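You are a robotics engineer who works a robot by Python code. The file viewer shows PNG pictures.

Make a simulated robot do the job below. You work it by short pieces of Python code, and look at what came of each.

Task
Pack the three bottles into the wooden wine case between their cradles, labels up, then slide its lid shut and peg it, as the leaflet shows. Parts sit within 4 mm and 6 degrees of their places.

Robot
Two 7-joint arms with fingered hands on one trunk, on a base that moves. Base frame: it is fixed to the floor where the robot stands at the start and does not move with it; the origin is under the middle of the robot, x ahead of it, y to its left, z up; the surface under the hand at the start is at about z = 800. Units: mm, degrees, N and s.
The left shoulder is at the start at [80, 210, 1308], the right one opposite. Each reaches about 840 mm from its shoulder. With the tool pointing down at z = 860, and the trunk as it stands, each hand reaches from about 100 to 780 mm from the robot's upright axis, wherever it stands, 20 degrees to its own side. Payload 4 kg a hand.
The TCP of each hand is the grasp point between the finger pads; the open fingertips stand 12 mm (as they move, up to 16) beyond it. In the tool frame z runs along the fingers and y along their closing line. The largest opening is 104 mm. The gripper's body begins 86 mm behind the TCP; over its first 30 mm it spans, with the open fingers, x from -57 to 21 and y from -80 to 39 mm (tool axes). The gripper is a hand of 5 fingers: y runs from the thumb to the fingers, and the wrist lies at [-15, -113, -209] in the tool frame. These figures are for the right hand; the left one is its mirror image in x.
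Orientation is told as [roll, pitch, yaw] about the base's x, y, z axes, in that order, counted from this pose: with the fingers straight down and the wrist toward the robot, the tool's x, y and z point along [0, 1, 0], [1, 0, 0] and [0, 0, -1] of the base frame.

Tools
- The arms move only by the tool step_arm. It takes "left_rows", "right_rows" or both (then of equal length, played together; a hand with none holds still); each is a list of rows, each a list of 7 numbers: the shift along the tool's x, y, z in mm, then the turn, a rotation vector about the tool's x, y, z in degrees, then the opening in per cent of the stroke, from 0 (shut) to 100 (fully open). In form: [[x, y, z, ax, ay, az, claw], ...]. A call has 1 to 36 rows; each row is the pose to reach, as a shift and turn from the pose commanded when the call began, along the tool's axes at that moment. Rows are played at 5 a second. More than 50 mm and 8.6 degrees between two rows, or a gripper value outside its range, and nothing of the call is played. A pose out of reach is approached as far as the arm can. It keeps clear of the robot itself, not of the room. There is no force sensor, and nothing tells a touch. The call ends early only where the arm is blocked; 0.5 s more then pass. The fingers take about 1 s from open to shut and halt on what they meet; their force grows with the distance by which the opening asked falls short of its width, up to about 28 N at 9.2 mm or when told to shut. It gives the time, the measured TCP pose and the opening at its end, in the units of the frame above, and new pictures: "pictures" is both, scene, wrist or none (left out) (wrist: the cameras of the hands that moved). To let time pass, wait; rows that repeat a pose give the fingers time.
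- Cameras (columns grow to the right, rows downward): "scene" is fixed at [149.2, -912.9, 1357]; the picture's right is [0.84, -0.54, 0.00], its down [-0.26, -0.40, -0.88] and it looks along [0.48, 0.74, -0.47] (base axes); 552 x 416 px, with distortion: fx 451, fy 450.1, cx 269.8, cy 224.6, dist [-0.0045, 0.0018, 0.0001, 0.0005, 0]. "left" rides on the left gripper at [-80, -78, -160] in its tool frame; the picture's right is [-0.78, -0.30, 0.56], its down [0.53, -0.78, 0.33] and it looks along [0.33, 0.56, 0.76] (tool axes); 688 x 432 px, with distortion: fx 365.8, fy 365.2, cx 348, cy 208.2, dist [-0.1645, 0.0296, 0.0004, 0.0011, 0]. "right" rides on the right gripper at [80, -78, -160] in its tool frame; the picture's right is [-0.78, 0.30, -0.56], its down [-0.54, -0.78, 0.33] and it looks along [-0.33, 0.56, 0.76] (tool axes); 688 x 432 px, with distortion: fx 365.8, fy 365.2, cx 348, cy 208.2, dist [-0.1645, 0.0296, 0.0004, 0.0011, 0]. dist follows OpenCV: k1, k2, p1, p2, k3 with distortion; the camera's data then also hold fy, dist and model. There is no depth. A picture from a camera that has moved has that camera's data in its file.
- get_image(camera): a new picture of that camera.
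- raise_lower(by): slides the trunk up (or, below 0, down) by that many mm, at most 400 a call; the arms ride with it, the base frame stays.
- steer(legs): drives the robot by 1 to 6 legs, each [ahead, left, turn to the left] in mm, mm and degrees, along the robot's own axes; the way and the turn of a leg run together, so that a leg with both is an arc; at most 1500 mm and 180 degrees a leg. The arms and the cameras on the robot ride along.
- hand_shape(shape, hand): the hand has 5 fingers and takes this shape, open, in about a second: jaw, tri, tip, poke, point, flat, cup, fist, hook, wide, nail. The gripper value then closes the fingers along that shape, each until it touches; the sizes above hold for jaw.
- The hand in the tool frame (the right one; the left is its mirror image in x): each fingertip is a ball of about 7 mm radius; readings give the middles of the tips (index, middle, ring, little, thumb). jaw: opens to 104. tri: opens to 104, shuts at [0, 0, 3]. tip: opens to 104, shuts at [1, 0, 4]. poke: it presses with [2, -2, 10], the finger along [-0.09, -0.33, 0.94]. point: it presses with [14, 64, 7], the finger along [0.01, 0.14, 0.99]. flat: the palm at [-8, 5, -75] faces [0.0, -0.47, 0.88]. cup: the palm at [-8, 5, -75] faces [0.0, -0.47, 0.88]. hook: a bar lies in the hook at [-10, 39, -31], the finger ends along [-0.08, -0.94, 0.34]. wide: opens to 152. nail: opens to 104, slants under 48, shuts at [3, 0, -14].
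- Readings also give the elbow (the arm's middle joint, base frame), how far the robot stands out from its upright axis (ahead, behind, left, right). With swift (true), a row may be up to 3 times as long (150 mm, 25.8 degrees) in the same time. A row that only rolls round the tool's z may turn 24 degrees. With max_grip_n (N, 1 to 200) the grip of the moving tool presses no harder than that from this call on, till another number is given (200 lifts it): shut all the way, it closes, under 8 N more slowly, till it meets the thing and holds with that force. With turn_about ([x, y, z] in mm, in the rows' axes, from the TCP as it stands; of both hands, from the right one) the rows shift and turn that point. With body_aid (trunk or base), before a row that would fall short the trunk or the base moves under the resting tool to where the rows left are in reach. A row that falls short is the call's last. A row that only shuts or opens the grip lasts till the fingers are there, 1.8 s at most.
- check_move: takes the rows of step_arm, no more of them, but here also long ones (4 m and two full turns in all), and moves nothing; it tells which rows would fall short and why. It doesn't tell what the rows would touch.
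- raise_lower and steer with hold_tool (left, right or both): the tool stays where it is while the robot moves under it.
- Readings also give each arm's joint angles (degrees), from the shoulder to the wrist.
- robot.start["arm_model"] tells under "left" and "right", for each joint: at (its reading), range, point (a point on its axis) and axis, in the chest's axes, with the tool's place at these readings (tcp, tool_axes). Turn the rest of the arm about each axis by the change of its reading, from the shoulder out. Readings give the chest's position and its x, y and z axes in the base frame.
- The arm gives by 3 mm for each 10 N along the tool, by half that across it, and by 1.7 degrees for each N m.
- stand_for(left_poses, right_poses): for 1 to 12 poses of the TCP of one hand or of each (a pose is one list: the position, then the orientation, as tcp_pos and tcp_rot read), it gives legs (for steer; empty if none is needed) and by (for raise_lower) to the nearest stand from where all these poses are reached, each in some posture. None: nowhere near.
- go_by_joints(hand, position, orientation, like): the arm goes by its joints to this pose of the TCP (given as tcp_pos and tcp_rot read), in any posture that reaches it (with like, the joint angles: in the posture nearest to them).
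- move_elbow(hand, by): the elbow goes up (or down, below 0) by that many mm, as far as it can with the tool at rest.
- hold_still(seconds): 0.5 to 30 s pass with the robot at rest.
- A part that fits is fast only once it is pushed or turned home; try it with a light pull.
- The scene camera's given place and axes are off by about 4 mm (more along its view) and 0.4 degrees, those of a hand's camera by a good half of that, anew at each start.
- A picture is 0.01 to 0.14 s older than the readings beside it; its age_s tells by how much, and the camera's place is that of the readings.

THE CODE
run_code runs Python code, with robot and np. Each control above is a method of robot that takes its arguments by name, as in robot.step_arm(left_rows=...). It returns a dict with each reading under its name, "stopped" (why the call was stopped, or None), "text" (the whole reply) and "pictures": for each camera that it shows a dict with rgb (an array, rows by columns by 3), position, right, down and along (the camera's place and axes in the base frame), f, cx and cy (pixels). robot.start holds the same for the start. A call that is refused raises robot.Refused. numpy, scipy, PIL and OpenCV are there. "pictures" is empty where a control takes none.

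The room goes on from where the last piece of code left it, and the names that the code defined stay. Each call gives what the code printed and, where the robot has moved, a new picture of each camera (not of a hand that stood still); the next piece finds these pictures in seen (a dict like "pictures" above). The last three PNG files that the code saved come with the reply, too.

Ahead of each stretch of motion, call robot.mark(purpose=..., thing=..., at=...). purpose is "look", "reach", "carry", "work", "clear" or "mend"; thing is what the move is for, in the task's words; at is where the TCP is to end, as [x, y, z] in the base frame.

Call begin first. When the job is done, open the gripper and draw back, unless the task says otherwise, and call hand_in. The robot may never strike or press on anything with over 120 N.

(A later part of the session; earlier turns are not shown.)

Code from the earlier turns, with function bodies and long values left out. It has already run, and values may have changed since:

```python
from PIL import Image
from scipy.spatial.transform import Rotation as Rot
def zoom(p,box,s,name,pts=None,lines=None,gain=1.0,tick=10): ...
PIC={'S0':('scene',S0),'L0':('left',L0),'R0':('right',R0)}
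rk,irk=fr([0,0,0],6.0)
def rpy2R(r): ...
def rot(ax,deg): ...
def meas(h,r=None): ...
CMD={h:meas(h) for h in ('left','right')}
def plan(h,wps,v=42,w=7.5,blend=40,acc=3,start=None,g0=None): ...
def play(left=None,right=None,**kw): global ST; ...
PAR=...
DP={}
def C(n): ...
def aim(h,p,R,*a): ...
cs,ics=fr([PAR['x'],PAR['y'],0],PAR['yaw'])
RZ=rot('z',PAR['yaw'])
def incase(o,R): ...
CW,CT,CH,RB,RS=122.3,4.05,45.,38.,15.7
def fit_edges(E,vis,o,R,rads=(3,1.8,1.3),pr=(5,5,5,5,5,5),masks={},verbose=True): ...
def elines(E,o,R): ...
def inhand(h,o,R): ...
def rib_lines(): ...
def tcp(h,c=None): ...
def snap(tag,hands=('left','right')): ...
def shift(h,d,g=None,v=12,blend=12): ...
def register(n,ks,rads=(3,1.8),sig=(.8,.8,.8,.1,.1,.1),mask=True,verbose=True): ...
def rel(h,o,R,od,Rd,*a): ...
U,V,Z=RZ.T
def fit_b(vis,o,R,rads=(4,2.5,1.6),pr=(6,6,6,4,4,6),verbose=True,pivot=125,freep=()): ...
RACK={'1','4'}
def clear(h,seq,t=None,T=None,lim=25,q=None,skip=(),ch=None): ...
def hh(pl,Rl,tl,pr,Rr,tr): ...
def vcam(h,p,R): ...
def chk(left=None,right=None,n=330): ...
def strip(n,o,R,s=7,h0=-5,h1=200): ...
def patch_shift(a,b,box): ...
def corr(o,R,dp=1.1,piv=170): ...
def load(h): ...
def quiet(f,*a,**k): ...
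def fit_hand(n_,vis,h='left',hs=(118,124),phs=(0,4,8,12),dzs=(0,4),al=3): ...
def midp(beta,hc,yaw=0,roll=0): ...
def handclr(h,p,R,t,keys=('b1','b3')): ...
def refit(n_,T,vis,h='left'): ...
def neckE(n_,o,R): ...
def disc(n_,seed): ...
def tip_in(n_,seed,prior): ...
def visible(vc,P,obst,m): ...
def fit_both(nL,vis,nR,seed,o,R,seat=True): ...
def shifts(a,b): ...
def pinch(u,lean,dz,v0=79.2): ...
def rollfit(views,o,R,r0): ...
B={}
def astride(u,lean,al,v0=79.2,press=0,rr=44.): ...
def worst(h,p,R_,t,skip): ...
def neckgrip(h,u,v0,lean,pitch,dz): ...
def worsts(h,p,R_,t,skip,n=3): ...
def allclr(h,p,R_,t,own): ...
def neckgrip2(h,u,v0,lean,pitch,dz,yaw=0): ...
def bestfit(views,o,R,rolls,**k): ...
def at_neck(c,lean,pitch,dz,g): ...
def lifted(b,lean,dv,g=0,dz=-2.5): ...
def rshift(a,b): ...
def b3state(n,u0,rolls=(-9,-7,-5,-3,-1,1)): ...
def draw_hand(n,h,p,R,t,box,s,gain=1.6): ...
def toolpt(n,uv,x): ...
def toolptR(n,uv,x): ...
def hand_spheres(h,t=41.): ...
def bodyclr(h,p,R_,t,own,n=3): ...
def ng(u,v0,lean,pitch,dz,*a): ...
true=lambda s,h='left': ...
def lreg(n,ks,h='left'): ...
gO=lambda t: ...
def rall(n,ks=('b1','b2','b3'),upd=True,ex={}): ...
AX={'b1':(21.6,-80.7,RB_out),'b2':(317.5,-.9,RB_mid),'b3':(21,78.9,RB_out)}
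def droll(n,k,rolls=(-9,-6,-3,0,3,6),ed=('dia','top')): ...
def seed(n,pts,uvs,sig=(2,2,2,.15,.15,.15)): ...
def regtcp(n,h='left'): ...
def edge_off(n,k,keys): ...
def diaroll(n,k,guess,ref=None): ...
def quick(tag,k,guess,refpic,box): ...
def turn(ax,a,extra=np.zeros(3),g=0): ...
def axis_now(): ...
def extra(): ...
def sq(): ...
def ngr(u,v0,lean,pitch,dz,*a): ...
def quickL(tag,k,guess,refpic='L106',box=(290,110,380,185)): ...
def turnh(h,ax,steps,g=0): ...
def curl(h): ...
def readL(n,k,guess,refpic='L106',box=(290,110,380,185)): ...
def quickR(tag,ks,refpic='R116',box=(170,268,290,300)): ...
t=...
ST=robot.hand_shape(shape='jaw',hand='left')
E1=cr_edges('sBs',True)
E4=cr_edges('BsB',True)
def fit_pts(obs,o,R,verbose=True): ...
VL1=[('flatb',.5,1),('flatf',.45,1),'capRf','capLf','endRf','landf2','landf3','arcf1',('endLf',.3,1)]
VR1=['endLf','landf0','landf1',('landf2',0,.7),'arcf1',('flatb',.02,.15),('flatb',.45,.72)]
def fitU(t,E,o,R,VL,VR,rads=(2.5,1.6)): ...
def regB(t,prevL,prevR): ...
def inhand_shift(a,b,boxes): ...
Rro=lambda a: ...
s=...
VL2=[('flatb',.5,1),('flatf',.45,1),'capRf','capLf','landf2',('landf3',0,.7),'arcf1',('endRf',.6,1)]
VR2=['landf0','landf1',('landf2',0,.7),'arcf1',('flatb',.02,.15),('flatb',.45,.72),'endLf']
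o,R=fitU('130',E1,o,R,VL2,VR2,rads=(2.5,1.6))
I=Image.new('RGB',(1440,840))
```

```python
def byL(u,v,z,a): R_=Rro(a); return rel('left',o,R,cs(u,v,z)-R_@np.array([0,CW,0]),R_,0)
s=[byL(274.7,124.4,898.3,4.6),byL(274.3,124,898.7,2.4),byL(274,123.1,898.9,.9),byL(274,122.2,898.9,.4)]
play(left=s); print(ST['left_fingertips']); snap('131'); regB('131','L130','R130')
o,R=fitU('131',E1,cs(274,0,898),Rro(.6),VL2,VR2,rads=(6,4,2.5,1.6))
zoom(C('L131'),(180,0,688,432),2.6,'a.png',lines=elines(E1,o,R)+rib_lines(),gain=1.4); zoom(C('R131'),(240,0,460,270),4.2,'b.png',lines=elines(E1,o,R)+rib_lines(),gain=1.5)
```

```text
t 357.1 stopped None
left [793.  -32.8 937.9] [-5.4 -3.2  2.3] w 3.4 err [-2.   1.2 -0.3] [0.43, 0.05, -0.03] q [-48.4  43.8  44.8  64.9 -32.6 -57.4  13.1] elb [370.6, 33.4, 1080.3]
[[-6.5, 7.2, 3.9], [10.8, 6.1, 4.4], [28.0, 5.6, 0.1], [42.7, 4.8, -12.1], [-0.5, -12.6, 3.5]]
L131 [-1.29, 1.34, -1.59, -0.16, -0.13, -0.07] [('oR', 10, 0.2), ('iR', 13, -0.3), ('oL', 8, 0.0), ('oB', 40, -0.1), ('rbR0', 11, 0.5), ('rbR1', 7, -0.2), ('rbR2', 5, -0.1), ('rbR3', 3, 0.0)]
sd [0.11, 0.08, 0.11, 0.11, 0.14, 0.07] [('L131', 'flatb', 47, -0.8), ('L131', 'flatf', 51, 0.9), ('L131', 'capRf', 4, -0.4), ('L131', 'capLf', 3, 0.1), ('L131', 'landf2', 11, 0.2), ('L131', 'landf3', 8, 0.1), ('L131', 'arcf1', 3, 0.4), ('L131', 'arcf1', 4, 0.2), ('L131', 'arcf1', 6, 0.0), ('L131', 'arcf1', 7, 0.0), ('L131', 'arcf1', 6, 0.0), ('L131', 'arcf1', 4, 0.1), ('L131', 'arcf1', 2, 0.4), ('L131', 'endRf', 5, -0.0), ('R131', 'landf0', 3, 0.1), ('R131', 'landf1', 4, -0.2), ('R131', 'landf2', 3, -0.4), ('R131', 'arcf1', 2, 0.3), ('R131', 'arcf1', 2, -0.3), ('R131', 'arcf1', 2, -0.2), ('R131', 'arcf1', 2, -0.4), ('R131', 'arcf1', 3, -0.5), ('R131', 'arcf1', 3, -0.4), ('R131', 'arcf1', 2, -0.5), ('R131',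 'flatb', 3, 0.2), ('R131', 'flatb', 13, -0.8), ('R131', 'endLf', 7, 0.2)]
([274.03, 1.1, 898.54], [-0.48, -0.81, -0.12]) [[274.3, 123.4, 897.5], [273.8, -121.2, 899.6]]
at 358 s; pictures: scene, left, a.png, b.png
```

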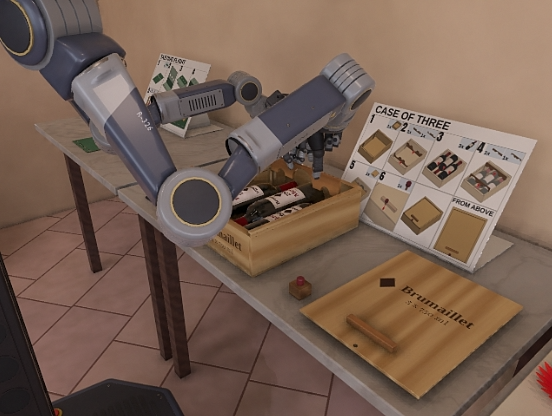

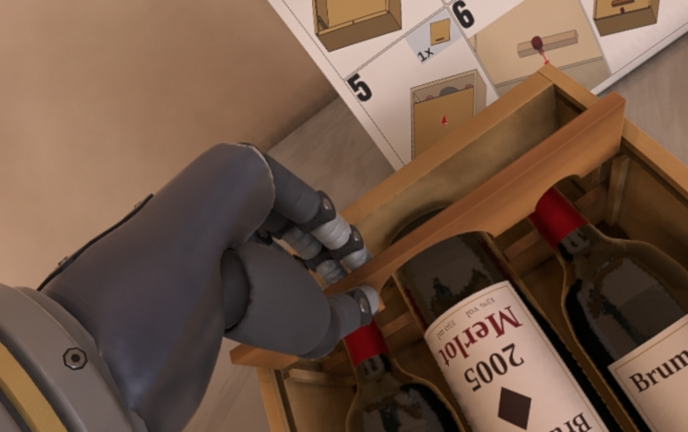

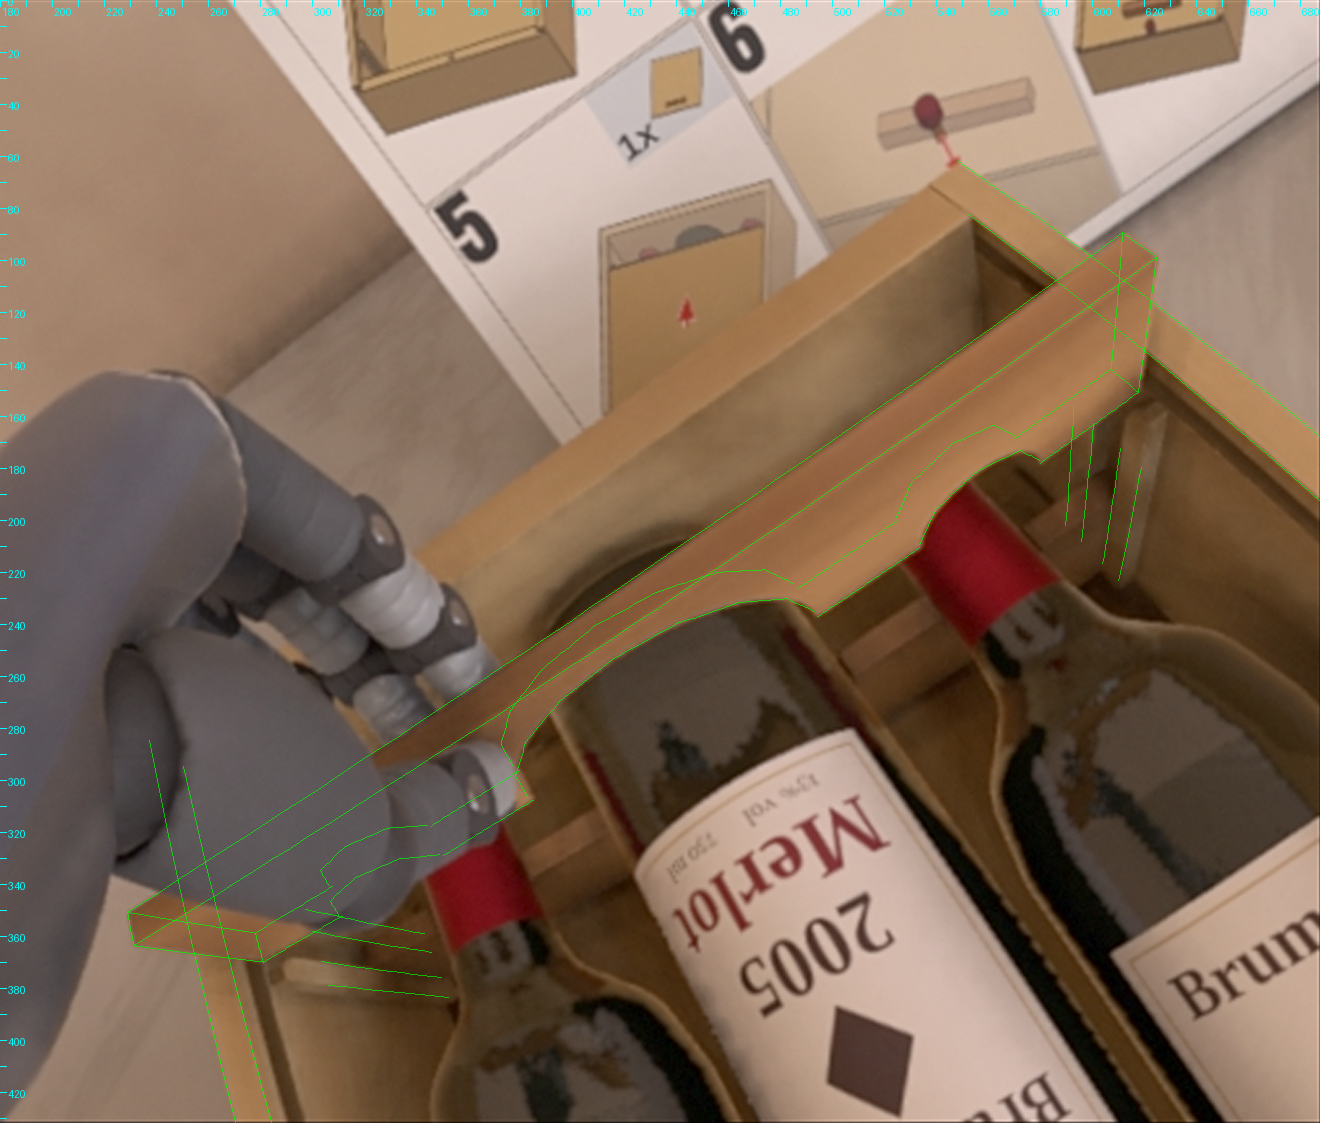

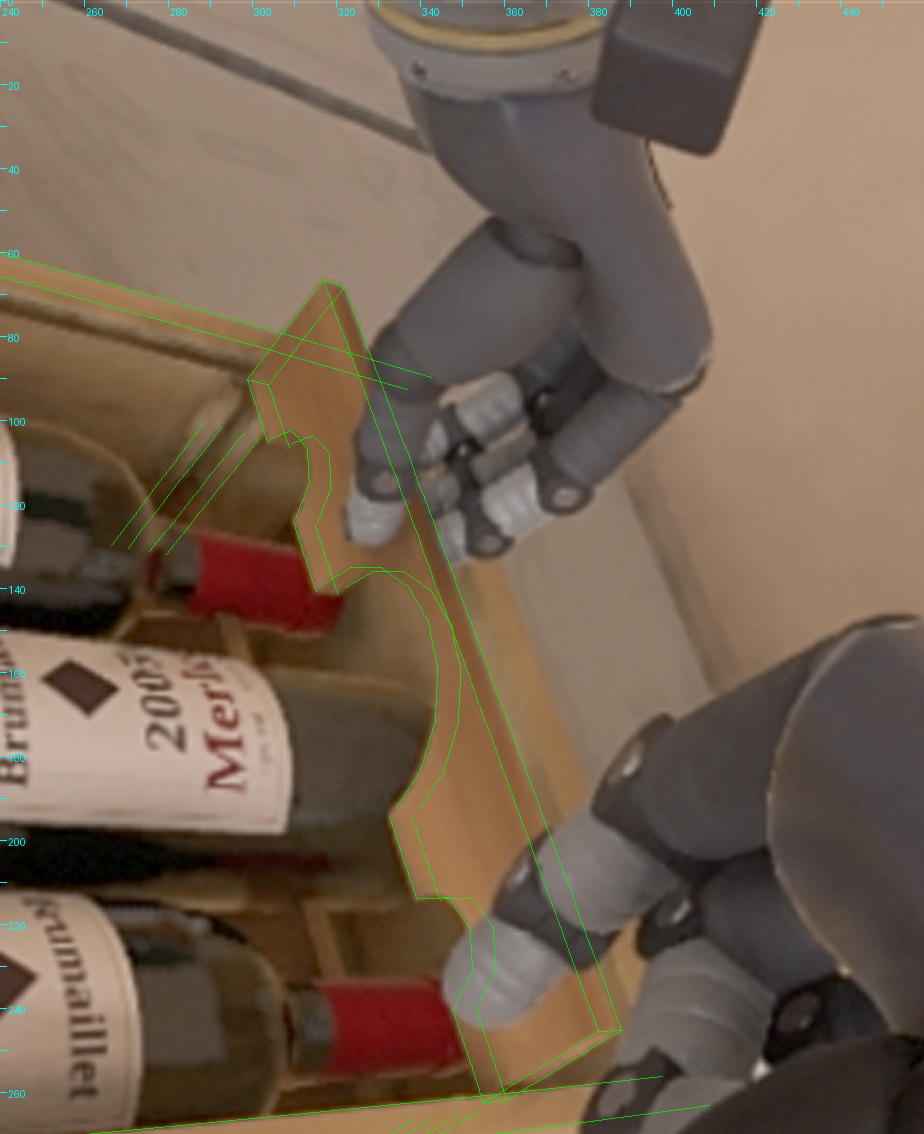

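```python
robot.mark(purpose='carry',thing='upper back cradle',at=cs(PAR['sb'],34,891).round(0).tolist())
s=[rel('left',o,R,cs(273.9,.2,898.8),Rro(-.3),0),rel('left',o,R,cs(273.9,.15,897),Rro(-.1),0),rel('left',o,R,cs(273.9,.15,893),Rro(0),0),rel('left',o,R,cs(273.9,.15,888),Rro(0),0)]
play(left=s); snap('132'); sh=inhand_shift('L131','L132',[(545,115,600,150),(226,345,250,368)]); print(sh)
ok=abs(sh[0][1])<2.2
if ok:
    play(left=shift('left',[0,0,-32.5],v=12,blend=8)); snap('133'); print(inhand_shift('L131','L133',[(545,115,600,150),(226,345,250,368)]))
t='133' if ok else '132'; regB(t,'L131','R131')
o,R=fitU(t,E1,cs(273.9,0,855.5 if ok else 888),RZ,[('flatb',.5,1),('flatf',.45,1),'landf2','arcf1'],['landf1',('landf2',0,.7),'arcf1',('flatb',.02,.15),('flatb',.45,.72)],rads=(4,2.5,1.6))
zoom(C('L'+t),(180,0,688,432),2.6,'a.png',lines=elines(E1,o,R)+rib_lines(),gain=1.4); zoom(C('R'+t),(240,0,460,270),4.2,'b.png',lines=elines(E1,o,R)+rib_lines(),gain=1.5)
```

```text
t 358.9 stopped None
left [795.5 -34.4 928.6] [-5.3 -2.4  2.7] w 3.1 err [-0.   0.8  0.7] [0.13, -0.0, 0.25] q [-47.8  44.1  44.7  62.6 -33.3 -56.5  14.5] elb [375.0, 32.5, 1080.0]
[[-1.57, 1.82], [-0.57, 0.0]]
t 360.4 stopped None
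left [793.7 -35.5 897.2] [-5.3 -2.3  2.6] w 3.1 err [-1.8 -0.3  1.8] [0.12, 0.1, 0.14] q [-46.9  42.3  44.6  58.4 -33.3 -51.7  16.5] elb [370.3, 39.8, 1077.3]
Traceback (most recent call last):
  File "code254", line 6, in <module>
    play(left=shift('left',[0,0,-32.5],v=12,blend=8)); snap('133'); print(inhand_shift('L131','L133',[(545,115,600,150),(226,345,250,368)]))
                                                                          ~~~~~~~~~~~~^^^^^^^^^^^^^^^^^^^^^^^^^^^^^^^^^^^^^^^^^^^^^^^^^^^^^
  File "code250", line 1, in inhand_shift
    def inhand_shift(a,b,boxes): return [np.round(patch_shift(PIC[a][1],PIC[b][1],bx),2).tolist() for bx in boxes]
                                                  ~~~~~~~~~~~^^^^^^^^^^^^^^^^^^^^^^^^
  File "code107", line 3, in patch_shift
    W=np.eye(2,3,dtype=np.float32); cc,W=cv2.findTransformECC(A,B,W,cv2.MOTION_TRANSLATION,(3,100,1e-6),None,1); return W[:,2].round(2).tolist()
                                         ~~~~~~~~~~~~~~~~~~~~^^^^^^^^^^^^^^^^^^^^^^^^^^^^^^^^^^^^^^^^^^^^^^^^^^
cv2.error: OpenCV(4.12.0) /io/opencv/modules/video/src/ecc.cpp:589: error: (-7:Iterations do not converge) The algorithm stopped before its convergence. The correlation is going to be minimized. Images may be uncorrelated or non-overlapped in function 'findTransformECC'
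at 360 s; pictures: scene, left
```

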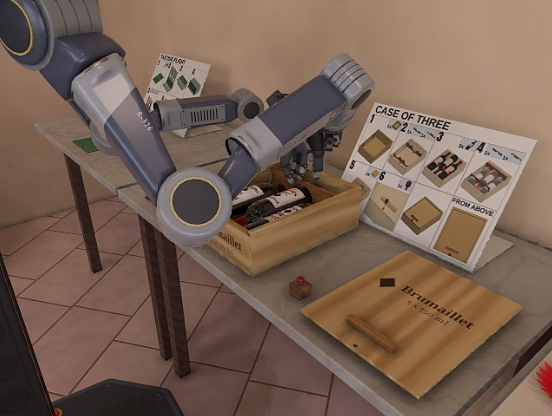

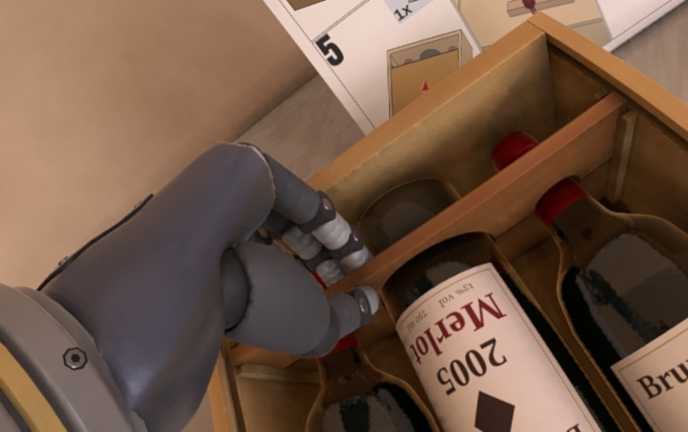

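```python
regB('133','L131','R131')
o,R=fitU('133',E1,cs(273.9,0,855.5),RZ,[('flatb',.5,1),('flatf',.45,1),'landf2','arcf1'],['landf1',('landf2',0,.7),'arcf1',('flatb',.02,.15),('flatb',.45,.72)],rads=(4,2.5,1.6))
zoom(C('L133'),(180,0,688,432),2.6,'a.png',lines=elines(E1,o,R)+rib_lines(),gain=1.4); zoom(C('R133'),(240,0,460,270),4.2,'b.png',lines=elines(E1,o,R)+rib_lines(),gain=1.5)
for k in B: droll('R133',k,(1,4,7))
```

```text
L133 [-0.66, 1.84, -2.03, -0.12, 0.01, -0.01] [('oR', 5, 0.1), ('iR', 8, -0.1), ('oL', 8, 0.0), ('oB', 55, -0.1), ('rbR0', 14, 0.4), ('rbR1', 9, -0.3), ('rbR2', 2, 0.1), ('rbR3', 1, -0.4)]
sd [0.19, 0.17, 0.33, 0.31, 0.19, 0.18] [('L133', 'flatb', 60, 0.1), ('L133', 'flatf', 60, -0.3), ('L133', 'landf2', 11, -0.1), ('L133', 'arcf1', 2, 0.2), ('L133', 'arcf1', 2, 0.3), ('L133', 'arcf1', 5, 0.1), ('L133', 'arcf1', 6, 0.1), ('L133', 'arcf1', 7, 0.2), ('L133', 'arcf1', 6, 0.2), ('L133', 'arcf1', 4, 0.4), ('L133', 'arcf1', 2, 0.4), ('R133', 'landf1', 3, -0.2), ('R133', 'landf2', 3, -0.3), ('R133', 'arcf1', 2, 0.2), ('R133', 'arcf1', 2, 0.5), ('R133', 'arcf1', 1, 0.3), ('R133', 'arcf1', 2, -0.3), ('R133', 'arcf1', 2, -0.2), ('R133', 'arcf1', 2, -0.3), ('R133', 'arcf1', 2, -0.4), ('R133', 'arcf1', 2, -0.4), ('R133', 'flatb', 3, -0.2), ('R133', 'flatb', 12, -0.1)]
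([274.49, -0.85, 856.36], [-0.44, -0.98, -0.15]) [[274.8, 121.4, 855.4], [274.2, -123.2, 857.3]]
R133 b1 score 34 base [ 22.3 -80.7 851.3] top [317.3 -80.7 851.3] label roll 6.6
R133 b2 score 28 base [316.6  -0.9 851.3] top [ 21.6  -0.9 851.3] label roll 9.3
R133 b3 score 26 base [ 22.9  78.9 851.3] top [317.9  78.9 851.3] label roll 9.6
at 360 s; pictures: a.png, b.png
```

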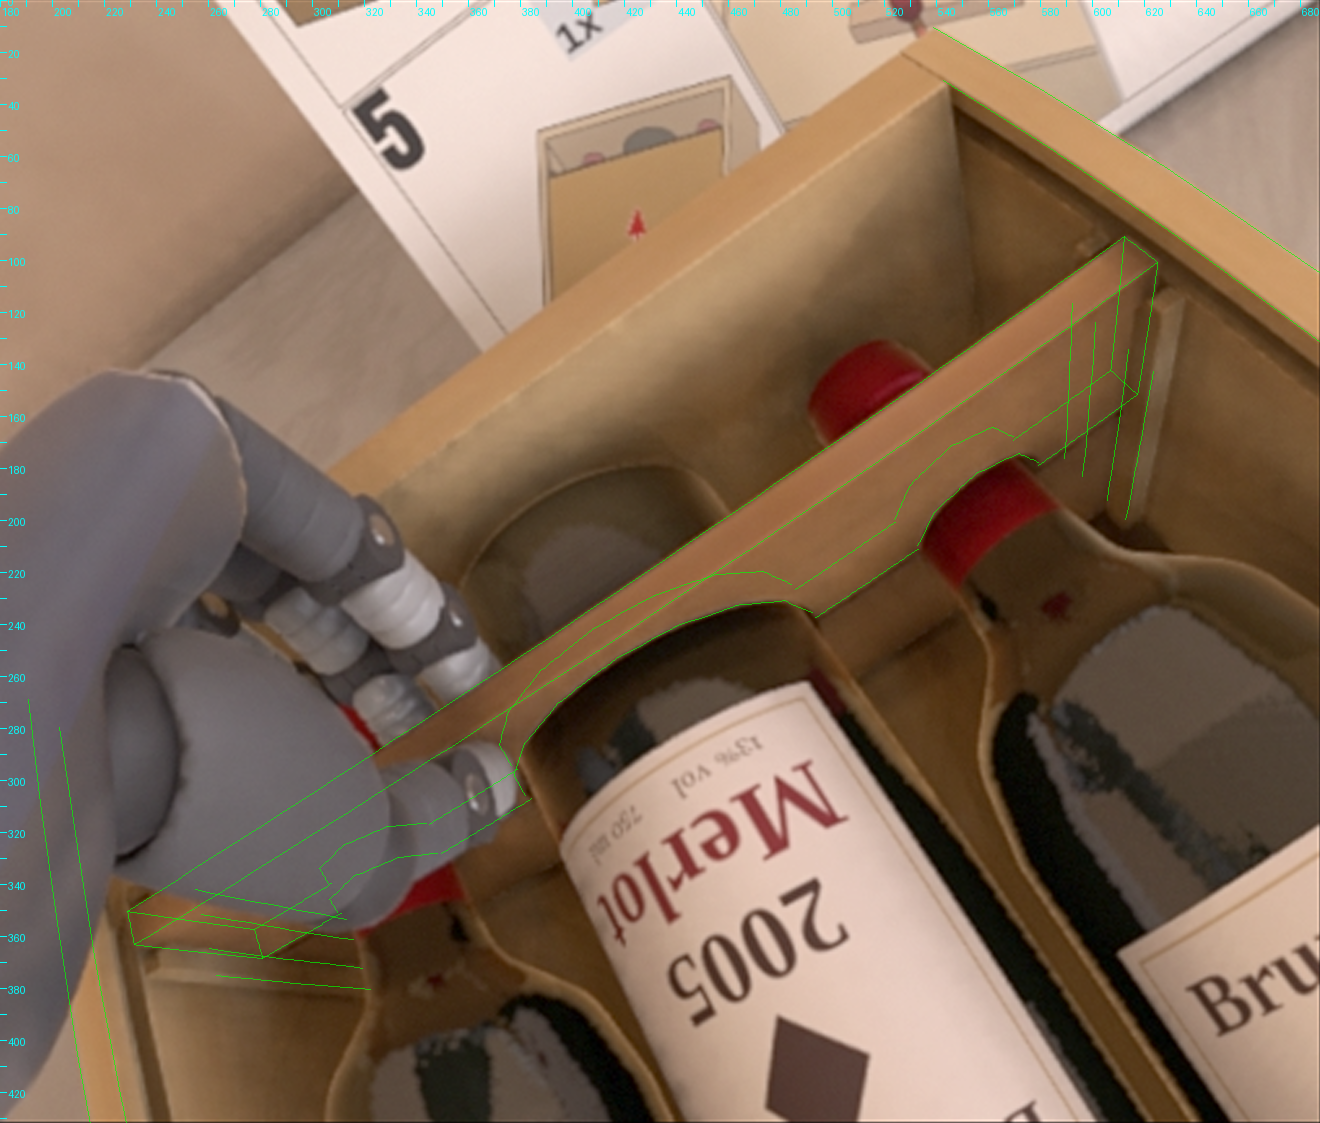

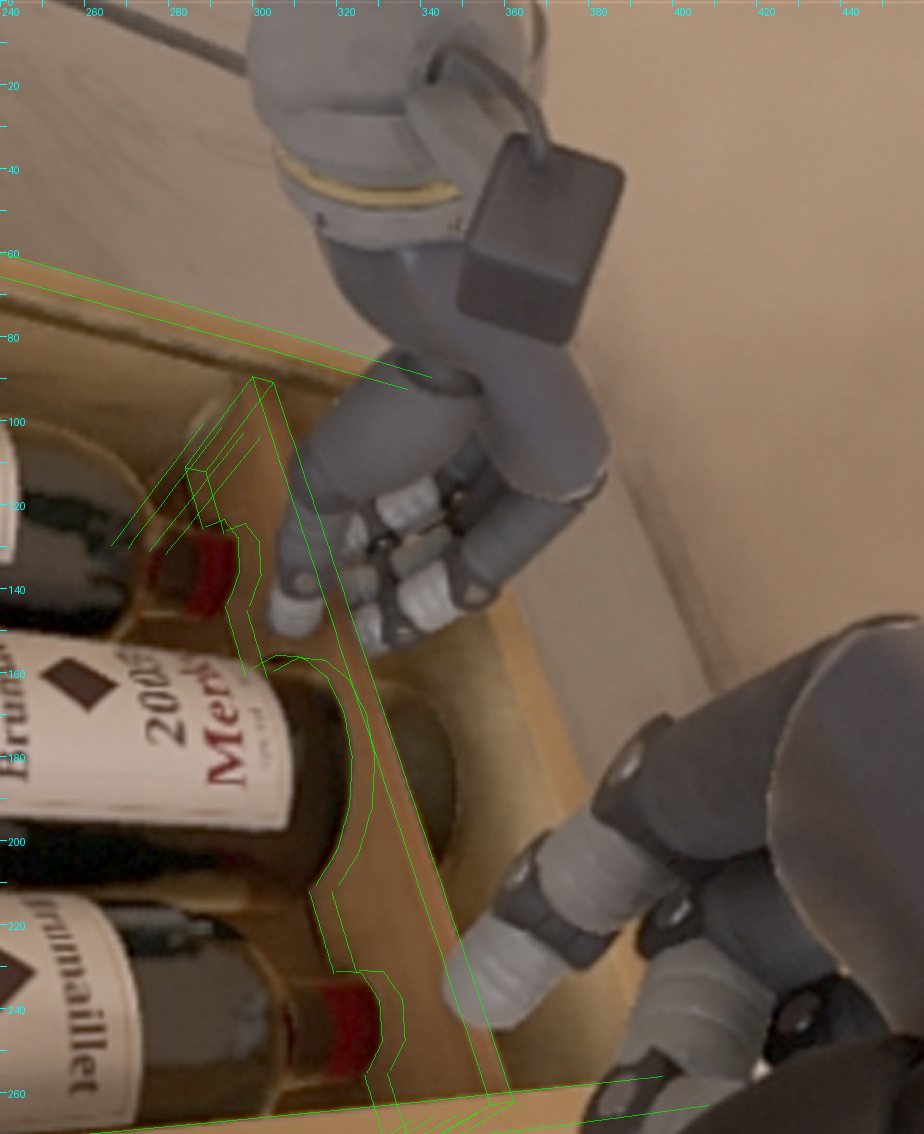

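```python
def series(names):
    for n in names:
        ref=patch_shift(PIC['R116'][1],PIC[n][1],(170,268,290,300))[1]; keep_=PIC[n]; dp=DP.get(n); PIC[n]=('right',dict(PIC['R116'][1],rgb=keep_[1]['rgb'])); DP[n]=DP['R116'].copy()
        print(n,[diaroll(n,k,g,ref)[0] for k,g in (('b1',4),('b2',6),('b3',6))],round(ref,2)); PIC[n]=keep_
        if dp is not None: DP[n]=dp
series(['R%d'%i for i in range(125,134)])
```

```text
R125 [2.32, 3.86, 5.31] -0.51
R126 [2.56, 4.66, 6.66] 0.04
R127 [2.34, 3.97, 5.54] -0.89
R128 [2.34, 4.02, 5.61] -0.89
R129 [2.91, 5.7, 6.75] -0.73
R130 [3.72, 6.64, 7.96] -1.06
R131 [4.37, 7.27, 9.16] -0.8
R132 [4.94, 8.88, 10.4] -0.54
<string>:8: RuntimeWarning: invalid value encountered in sqrt
R133 [6.32, 9.35, nan] -0.82
at 360 s; pictures: none, as the robot has not moved
```

```python
def rolls3(n,guess=(7,9,10)):
    DP[n]=DP['R131'].copy(); register(n,[('oL',0,.6),('oR',0,.8),('iR',0.02,.8),'fo','fi'],rads=(3,1.8),mask=False,verbose=False); out=[]
    for k,g in zip(('b1','b2','b3'),guess):
        u0,v0,Rn=AX[k]; u0={'b1':22.3,'b2':316.6,'b3':23}[k]; o_,R_=fit_b({n:['dia','top']+{'b1':[],'b2':['side+1','side-1'],'b3':['side+1','side-1']}[k]},cs(u0,v0,851.3),rot(U,-g)@Rn,rads=(3,1.8),pr=(.03,.03,3,.01,.01,20),verbose=False)
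        xb=RZ.T@R_[:,0]; out.append(round(float(np.degrees(np.arctan2(xb[1],xb[2]))),1))
    return out
gs=(7,9,10); gs=rolls3('R133',gs); print(gs)
for i in range(3):
    ST=robot.hold_still(seconds=1); snap('134_%d'%i,('right',))
for i in range(3): gs=rolls3('R134_%d'%i,gs); print(gs)
print(ST['time'])
g_=(3,4,5)
for n in range(126,134): g_=rolls3('R%d'%n,[x+.7 for x in g_]); print(n,g_)
```

```text
[6.6, 8.7, 9.0]
[6.6, 8.7, 9.0]
[6.6, 8.7, 9.0]
[6.6, 8.7, 9.0]
363.4
126 [3.0, 3.7, 4.6]
127 [3.0, 3.7, 4.5]
128 [3.0, 3.7, 4.5]
129 [3.5, 5.2, 5.5]
130 [4.2, 6.4, 7.0]
131 [4.7, 6.7, 7.7]
132 [5.2, 8.1, 8.6]
133 [6.6, 8.7, 9.0]
at 363 s; pictures: scene
```

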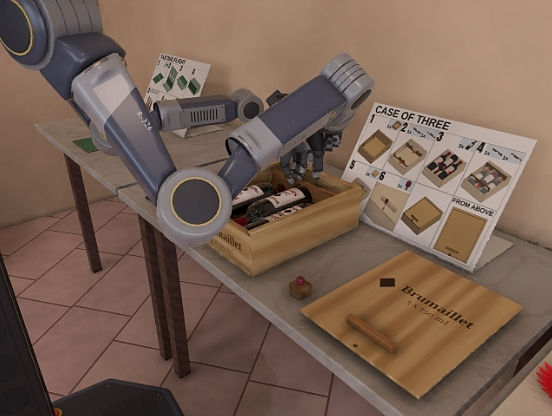

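```python
p0,R0=CMD['left']
play(left=[(p0-Z*2.2,R0,0),(p0-Z*4.2,R0,0)]); snap('135_0',('right',)); ts=[ST['time']]
for i in (1,2):
    ST=robot.hold_still(seconds=.8); snap('135_%d'%i,('right',)); ts.append(ST['time'])
snap('135',('left',))
robot.mark(purpose='clear',thing='upper back cradle',at=(p0+[0,0,70]).round(0).tolist())
play(left=[(p0-Z*3.6,R0,9),(p0-Z*3,R0,17),(p0+Z*8,R0,17)]); snap('135_3',('right',)); ts.append(ST['time'])
for i in range(4): gs=rolls3('R135_%d'%i,[x+.4 for x in gs]); print(ts[i],gs)
```

```text
t 364.2 stopped None
left [794.2 -35.2 890.6] [-5.2 -2.4  2.6] w 2.9 err [-1.3  0.  -0.6] [0.23, 0.0, 0.15] q [-46.8  42.   44.6  58.  -33.2 -51.   16.6] elb [372.0, 39.7, 1072.6]
t 367.6 stopped None
left [792.2 -34.7 902.7] [-5.2 -2.4  2.6] w 17.7 err [-3.3  0.5 -0.7] [0.23, 0.0, 0.15] q [-47.2  42.4  44.3  59.7 -33.  -52.9  16.1] elb [369.1, 37.9, 1077.3]
364.2 [6.6, 8.7, 9.0]
365.0 [6.6, 8.7, 9.0]
365.8 [6.6, 8.7, 9.0]
367.6 [6.6, 8.6, 9.0]
at 368 s; pictures: scene, left
```

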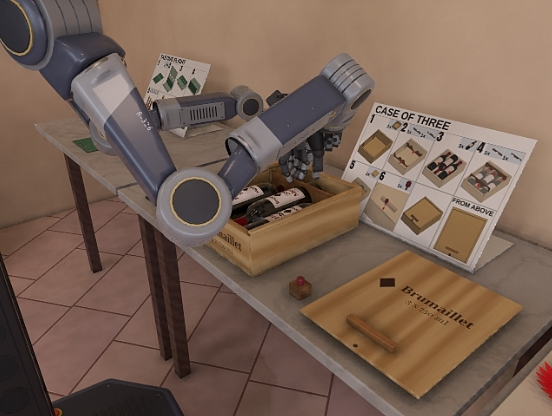

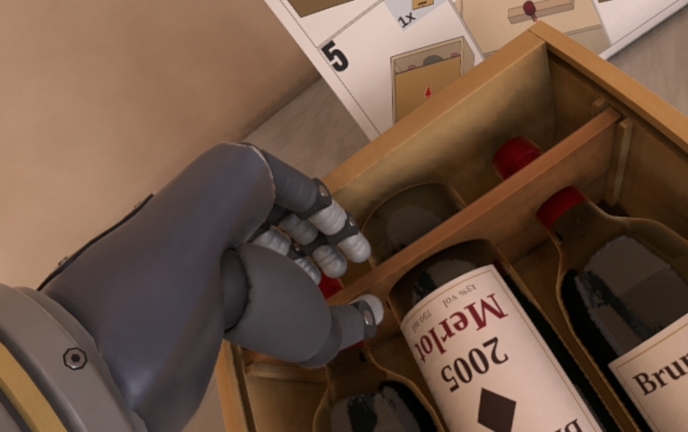

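```python
p0,R0=CMD['left']; RACK.discard('1') if isinstance(RACK,set) else RACK.remove('1')
pc4=rk(PAR['u4'],PAR['v4']-6,PAR['ct']-11.5); Rc4=rot('z',PAR['a4'])@rpy2R([0,-4.5,0])
s=plan('left',[(p0+Z*30,R0,17,22),(p0+Z*58+V*25-U*12,R0,20),aim('left',pc4+[10,-60,115],Rc4,24),aim('left',pc4+[0,0,70],Rc4,24),aim('left',pc4+[0,0,36],Rc4,24,22)])
clear('left',true(s),lim=25)
robot.mark(purpose='reach',thing='upper front cradle',at=pc4.round(0).tolist())
play(left=s); snap('136'); gs=rolls3('R136',gs); print(gs)
o1,R1_=fit_edges(E1,{'R136':['landf1',('landf2',0,.7),'arcf1',('flatb',.02,.72),('flatf',.02,.72),'capLf']},cs(273.9,0,853.3),RZ,rads=(3,2,1.5),pr=(.5,.5,4,1,.5,.2)); print(incase(o1,R1_))
o4r,R4r=fit_edges(E4,{'L136':[('flatb',.5,1),('flatf',.5,1),'endRf','capRf','arcf2']},rk(PAR['u4'],PAR['v4'],PAR['ct']-45),rot('z',PAR['a4']),pr=(2,2,1,.3,1,.4),verbose=False); print(irk(o4r).round(1),Rot.from_matrix(R4r).as_rotvec(degrees=True).round(2))
zoom(C('L136'),(200,0,688,432),2.2,'a.png',lines=elines(E4,o4r,R4r),gain=1.5); zoom(C('R136'),(220,60,400,280),5,'b.png',lines=elines(E1,o1,R1_),gain=1.6)
```

```text
12 rows; closest: {('hand', 'wallB'): (13.0, 0), ('hand', 'b2'): (16.6, 0), ('hand', 'c4'): (17.8, 11)}
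t 370.6 stopped None
left [664.5 187.1 876.3] [ 0.1 -4.5  6. ] w 23.3 err [-2.5  1.   0.3] [0.18, 0.16, -0.14] q [-52.6   2.8  54.7  97.9  -5.2 -57.9   4.3] elb [237.7, 177.0, 1005.5]
[6.5, 8.7, 9.0]
sd [0.36, 0.38, 0.47, 0.28, 0.34, 0.18] [('R136', 'landf1', 3, -0.1), ('R136', 'landf2', 3, 0.0), ('R136', 'arcf1', 2, 0.0), ('R136', 'arcf1', 2, 0.0), ('R136', 'arcf1', 2, -0.0), ('R136', 'arcf1', 2, 0.1), ('R136', 'arcf1', 2, 0.0), ('R136', 'arcf1', 2, 0.0), ('R136', 'arcf1', 2, 0.1), ('R136', 'flatb', 29, 0.2), ('R136', 'flatf', 30, -0.3), ('R136', 'capLf', 2, 0.3)]
([272.97, 0.45, 852.59], [0.26, -0.84, 0.37])
[678.4 121.2 808.4] [-0.4  4.1  6. ]
at 371 s; pictures: scene, left, a.png, b.png
```

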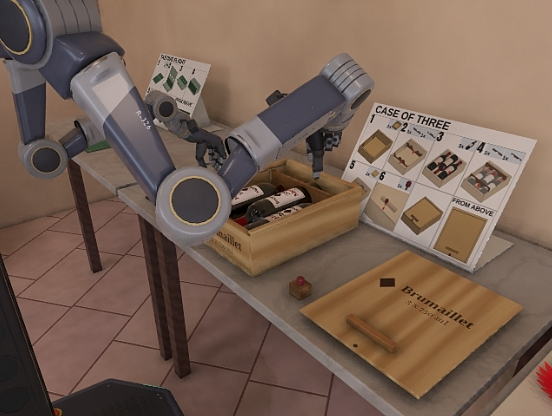

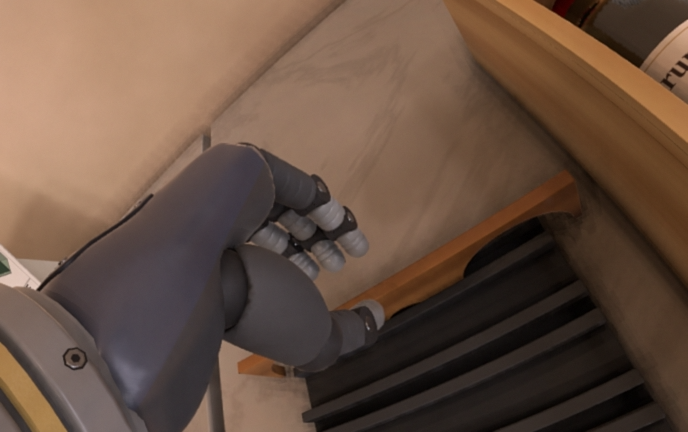

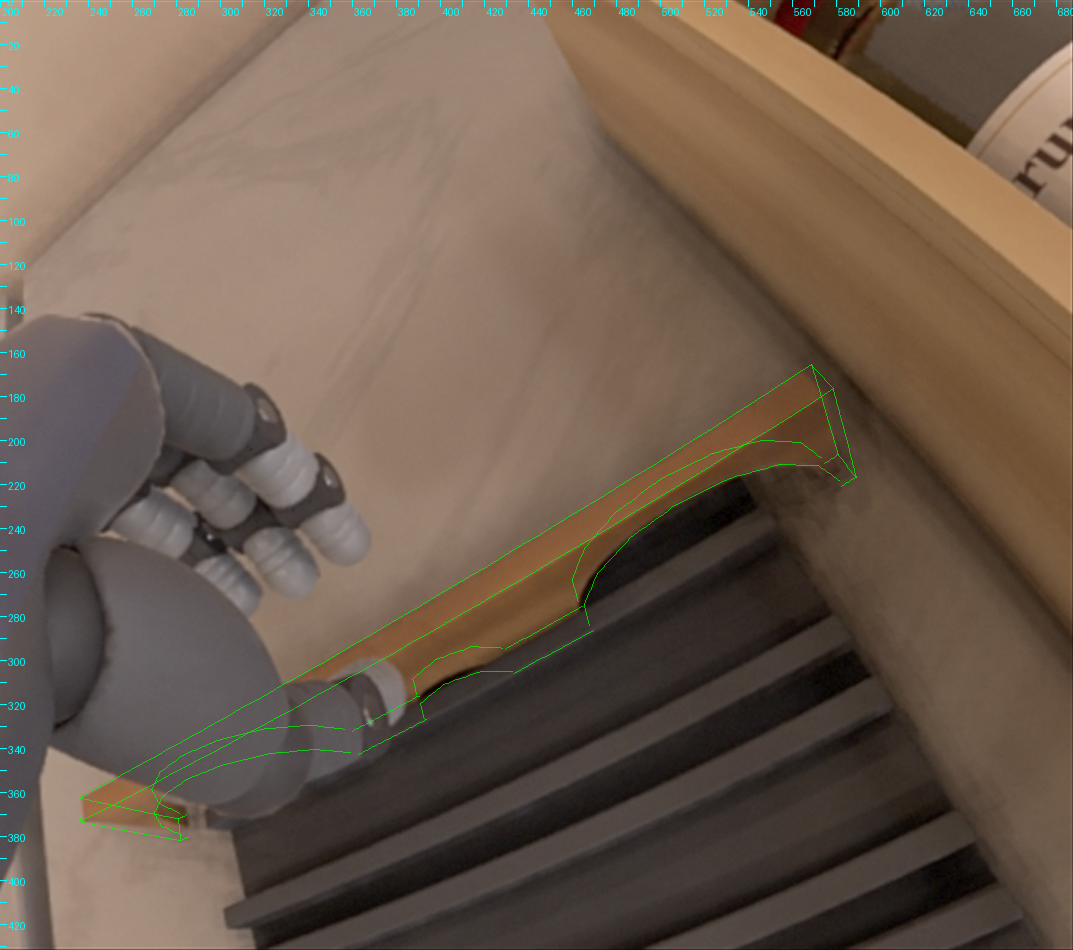

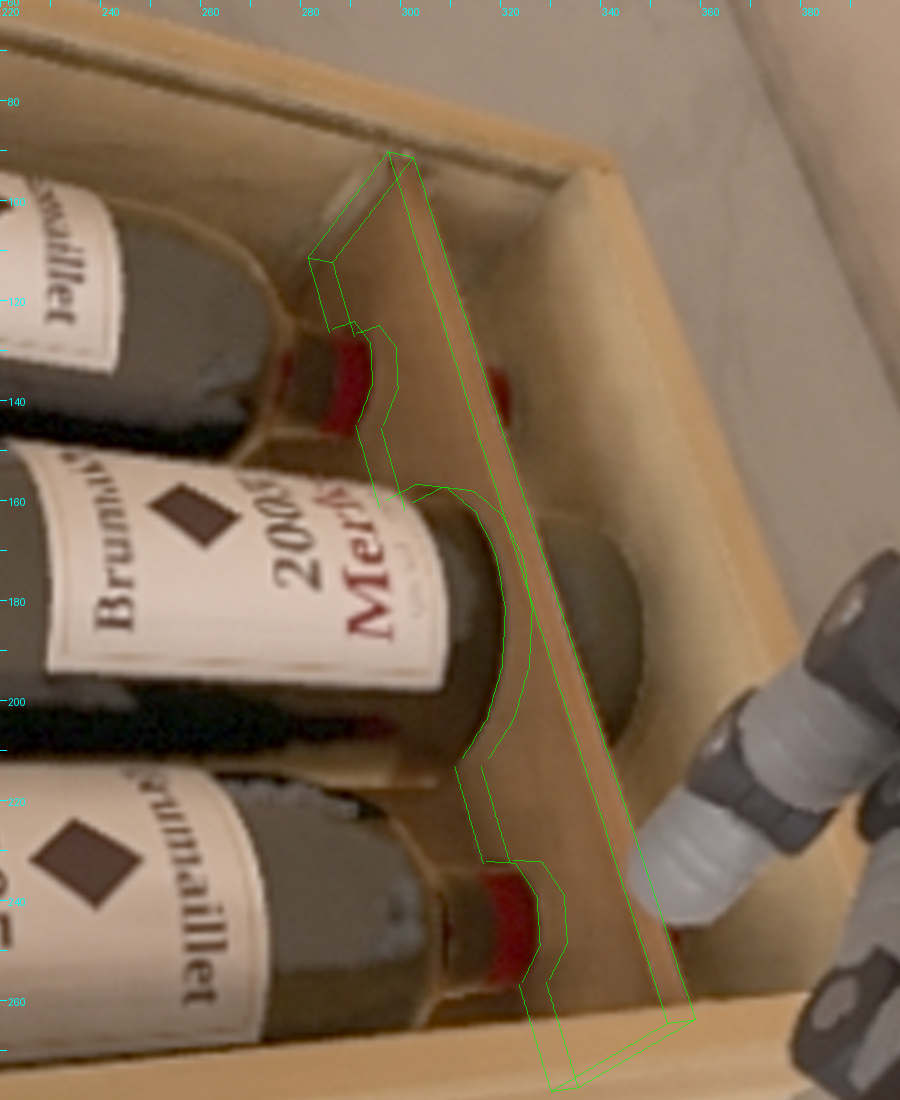

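```python
s=plan('left',[aim('left',pc4+RZ@[1.5,0,0],Rc4,22,14)],v=15,blend=12); s+=[(s[-1][0],s[-1][1],0)]
play(left=s,max_grip_n=10); print(ST['left_fingertips'])
Rb4=rot('z',PAR['yaw']-3.5)@rpy2R([0,-3.5,0]); tgt=cs(PAR['sf']+1,-6,958)
s=plan('left',[aim('left',pc4+RZ@[1.5,0,25],Rc4,0,18),aim('left',pc4+[0,0,138],Rc4,0),aim('left',cs(105,95,985),Rb4,0),aim('left',tgt+[4,10,14],Rb4,0),aim('left',tgt,Rb4,0,22)])
chk(left=s); gaps=[hh(p,R_,12,*meas('right'),31)[0] for p,R_,g in true(s)[-6:]]; print(gaps); assert min(gaps)>15
robot.mark(purpose='carry',thing='upper front cradle',at=cs(PAR['sf'],-6,887).round(0).tolist())
play(left=s); print(ST['left_fingertips']); snap('137')
p,Rt=tcp('left'); o=p+RZ@np.array([-2,6,-35]); R=RZ
DP['R137']=DP['R136'].copy()
zoom(C('L137'),(130,0,688,432),2.4,'a.png',lines=elines(E4,o,R)+rib_lines(),gain=1.4); zoom(C('R137'),(30,0,300,320),3.6,'b.png',lines=elines(E4,o,R),gain=1.5)
```

```text
t 373.2 stopped None
left [665.7 188.4 841.8] [ 0.1 -4.6  6. ] w 0.2 err [-2.8  2.1  1.8] [0.19, 0.06, -0.14] q [-52.7   1.   53.7  92.   -5.1 -51.1   6.6] elb [235.8, 184.7, 1007.8]
[[-6.4, 4.8, 4.6], [11.0, 6.6, 3.5], [27.8, 5.5, -0.3], [42.3, 3.8, -11.7], [0.1, -12.9, 1.8]]
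14 rows: every row is in reach left 
[np.float64(194.7), np.float64(171.0), np.float64(136.3), np.float64(106.9), np.float64(95.0), np.float64(94.4)]
t 376.5 stopped None
left [ 589.7 -100.2  956.5] [ 0.1 -3.7  4.2] w 0.2 err [-3.7  0.4 -0.5] [0.19, -0.04, -0.02] q [-82.4  24.3  38.   93.6 -43.8 -82.1  41.4] elb [253.2, 79.7, 1027.6]
[[-6.2, 4.1, 5.2], [10.6, 5.2, 4.1], [27.6, 5.4, 0.7], [42.7, 3.2, -12.2], [0.0, -12.6, 3.3]]
at 376 s; pictures: scene, left, a.png, b.png
```

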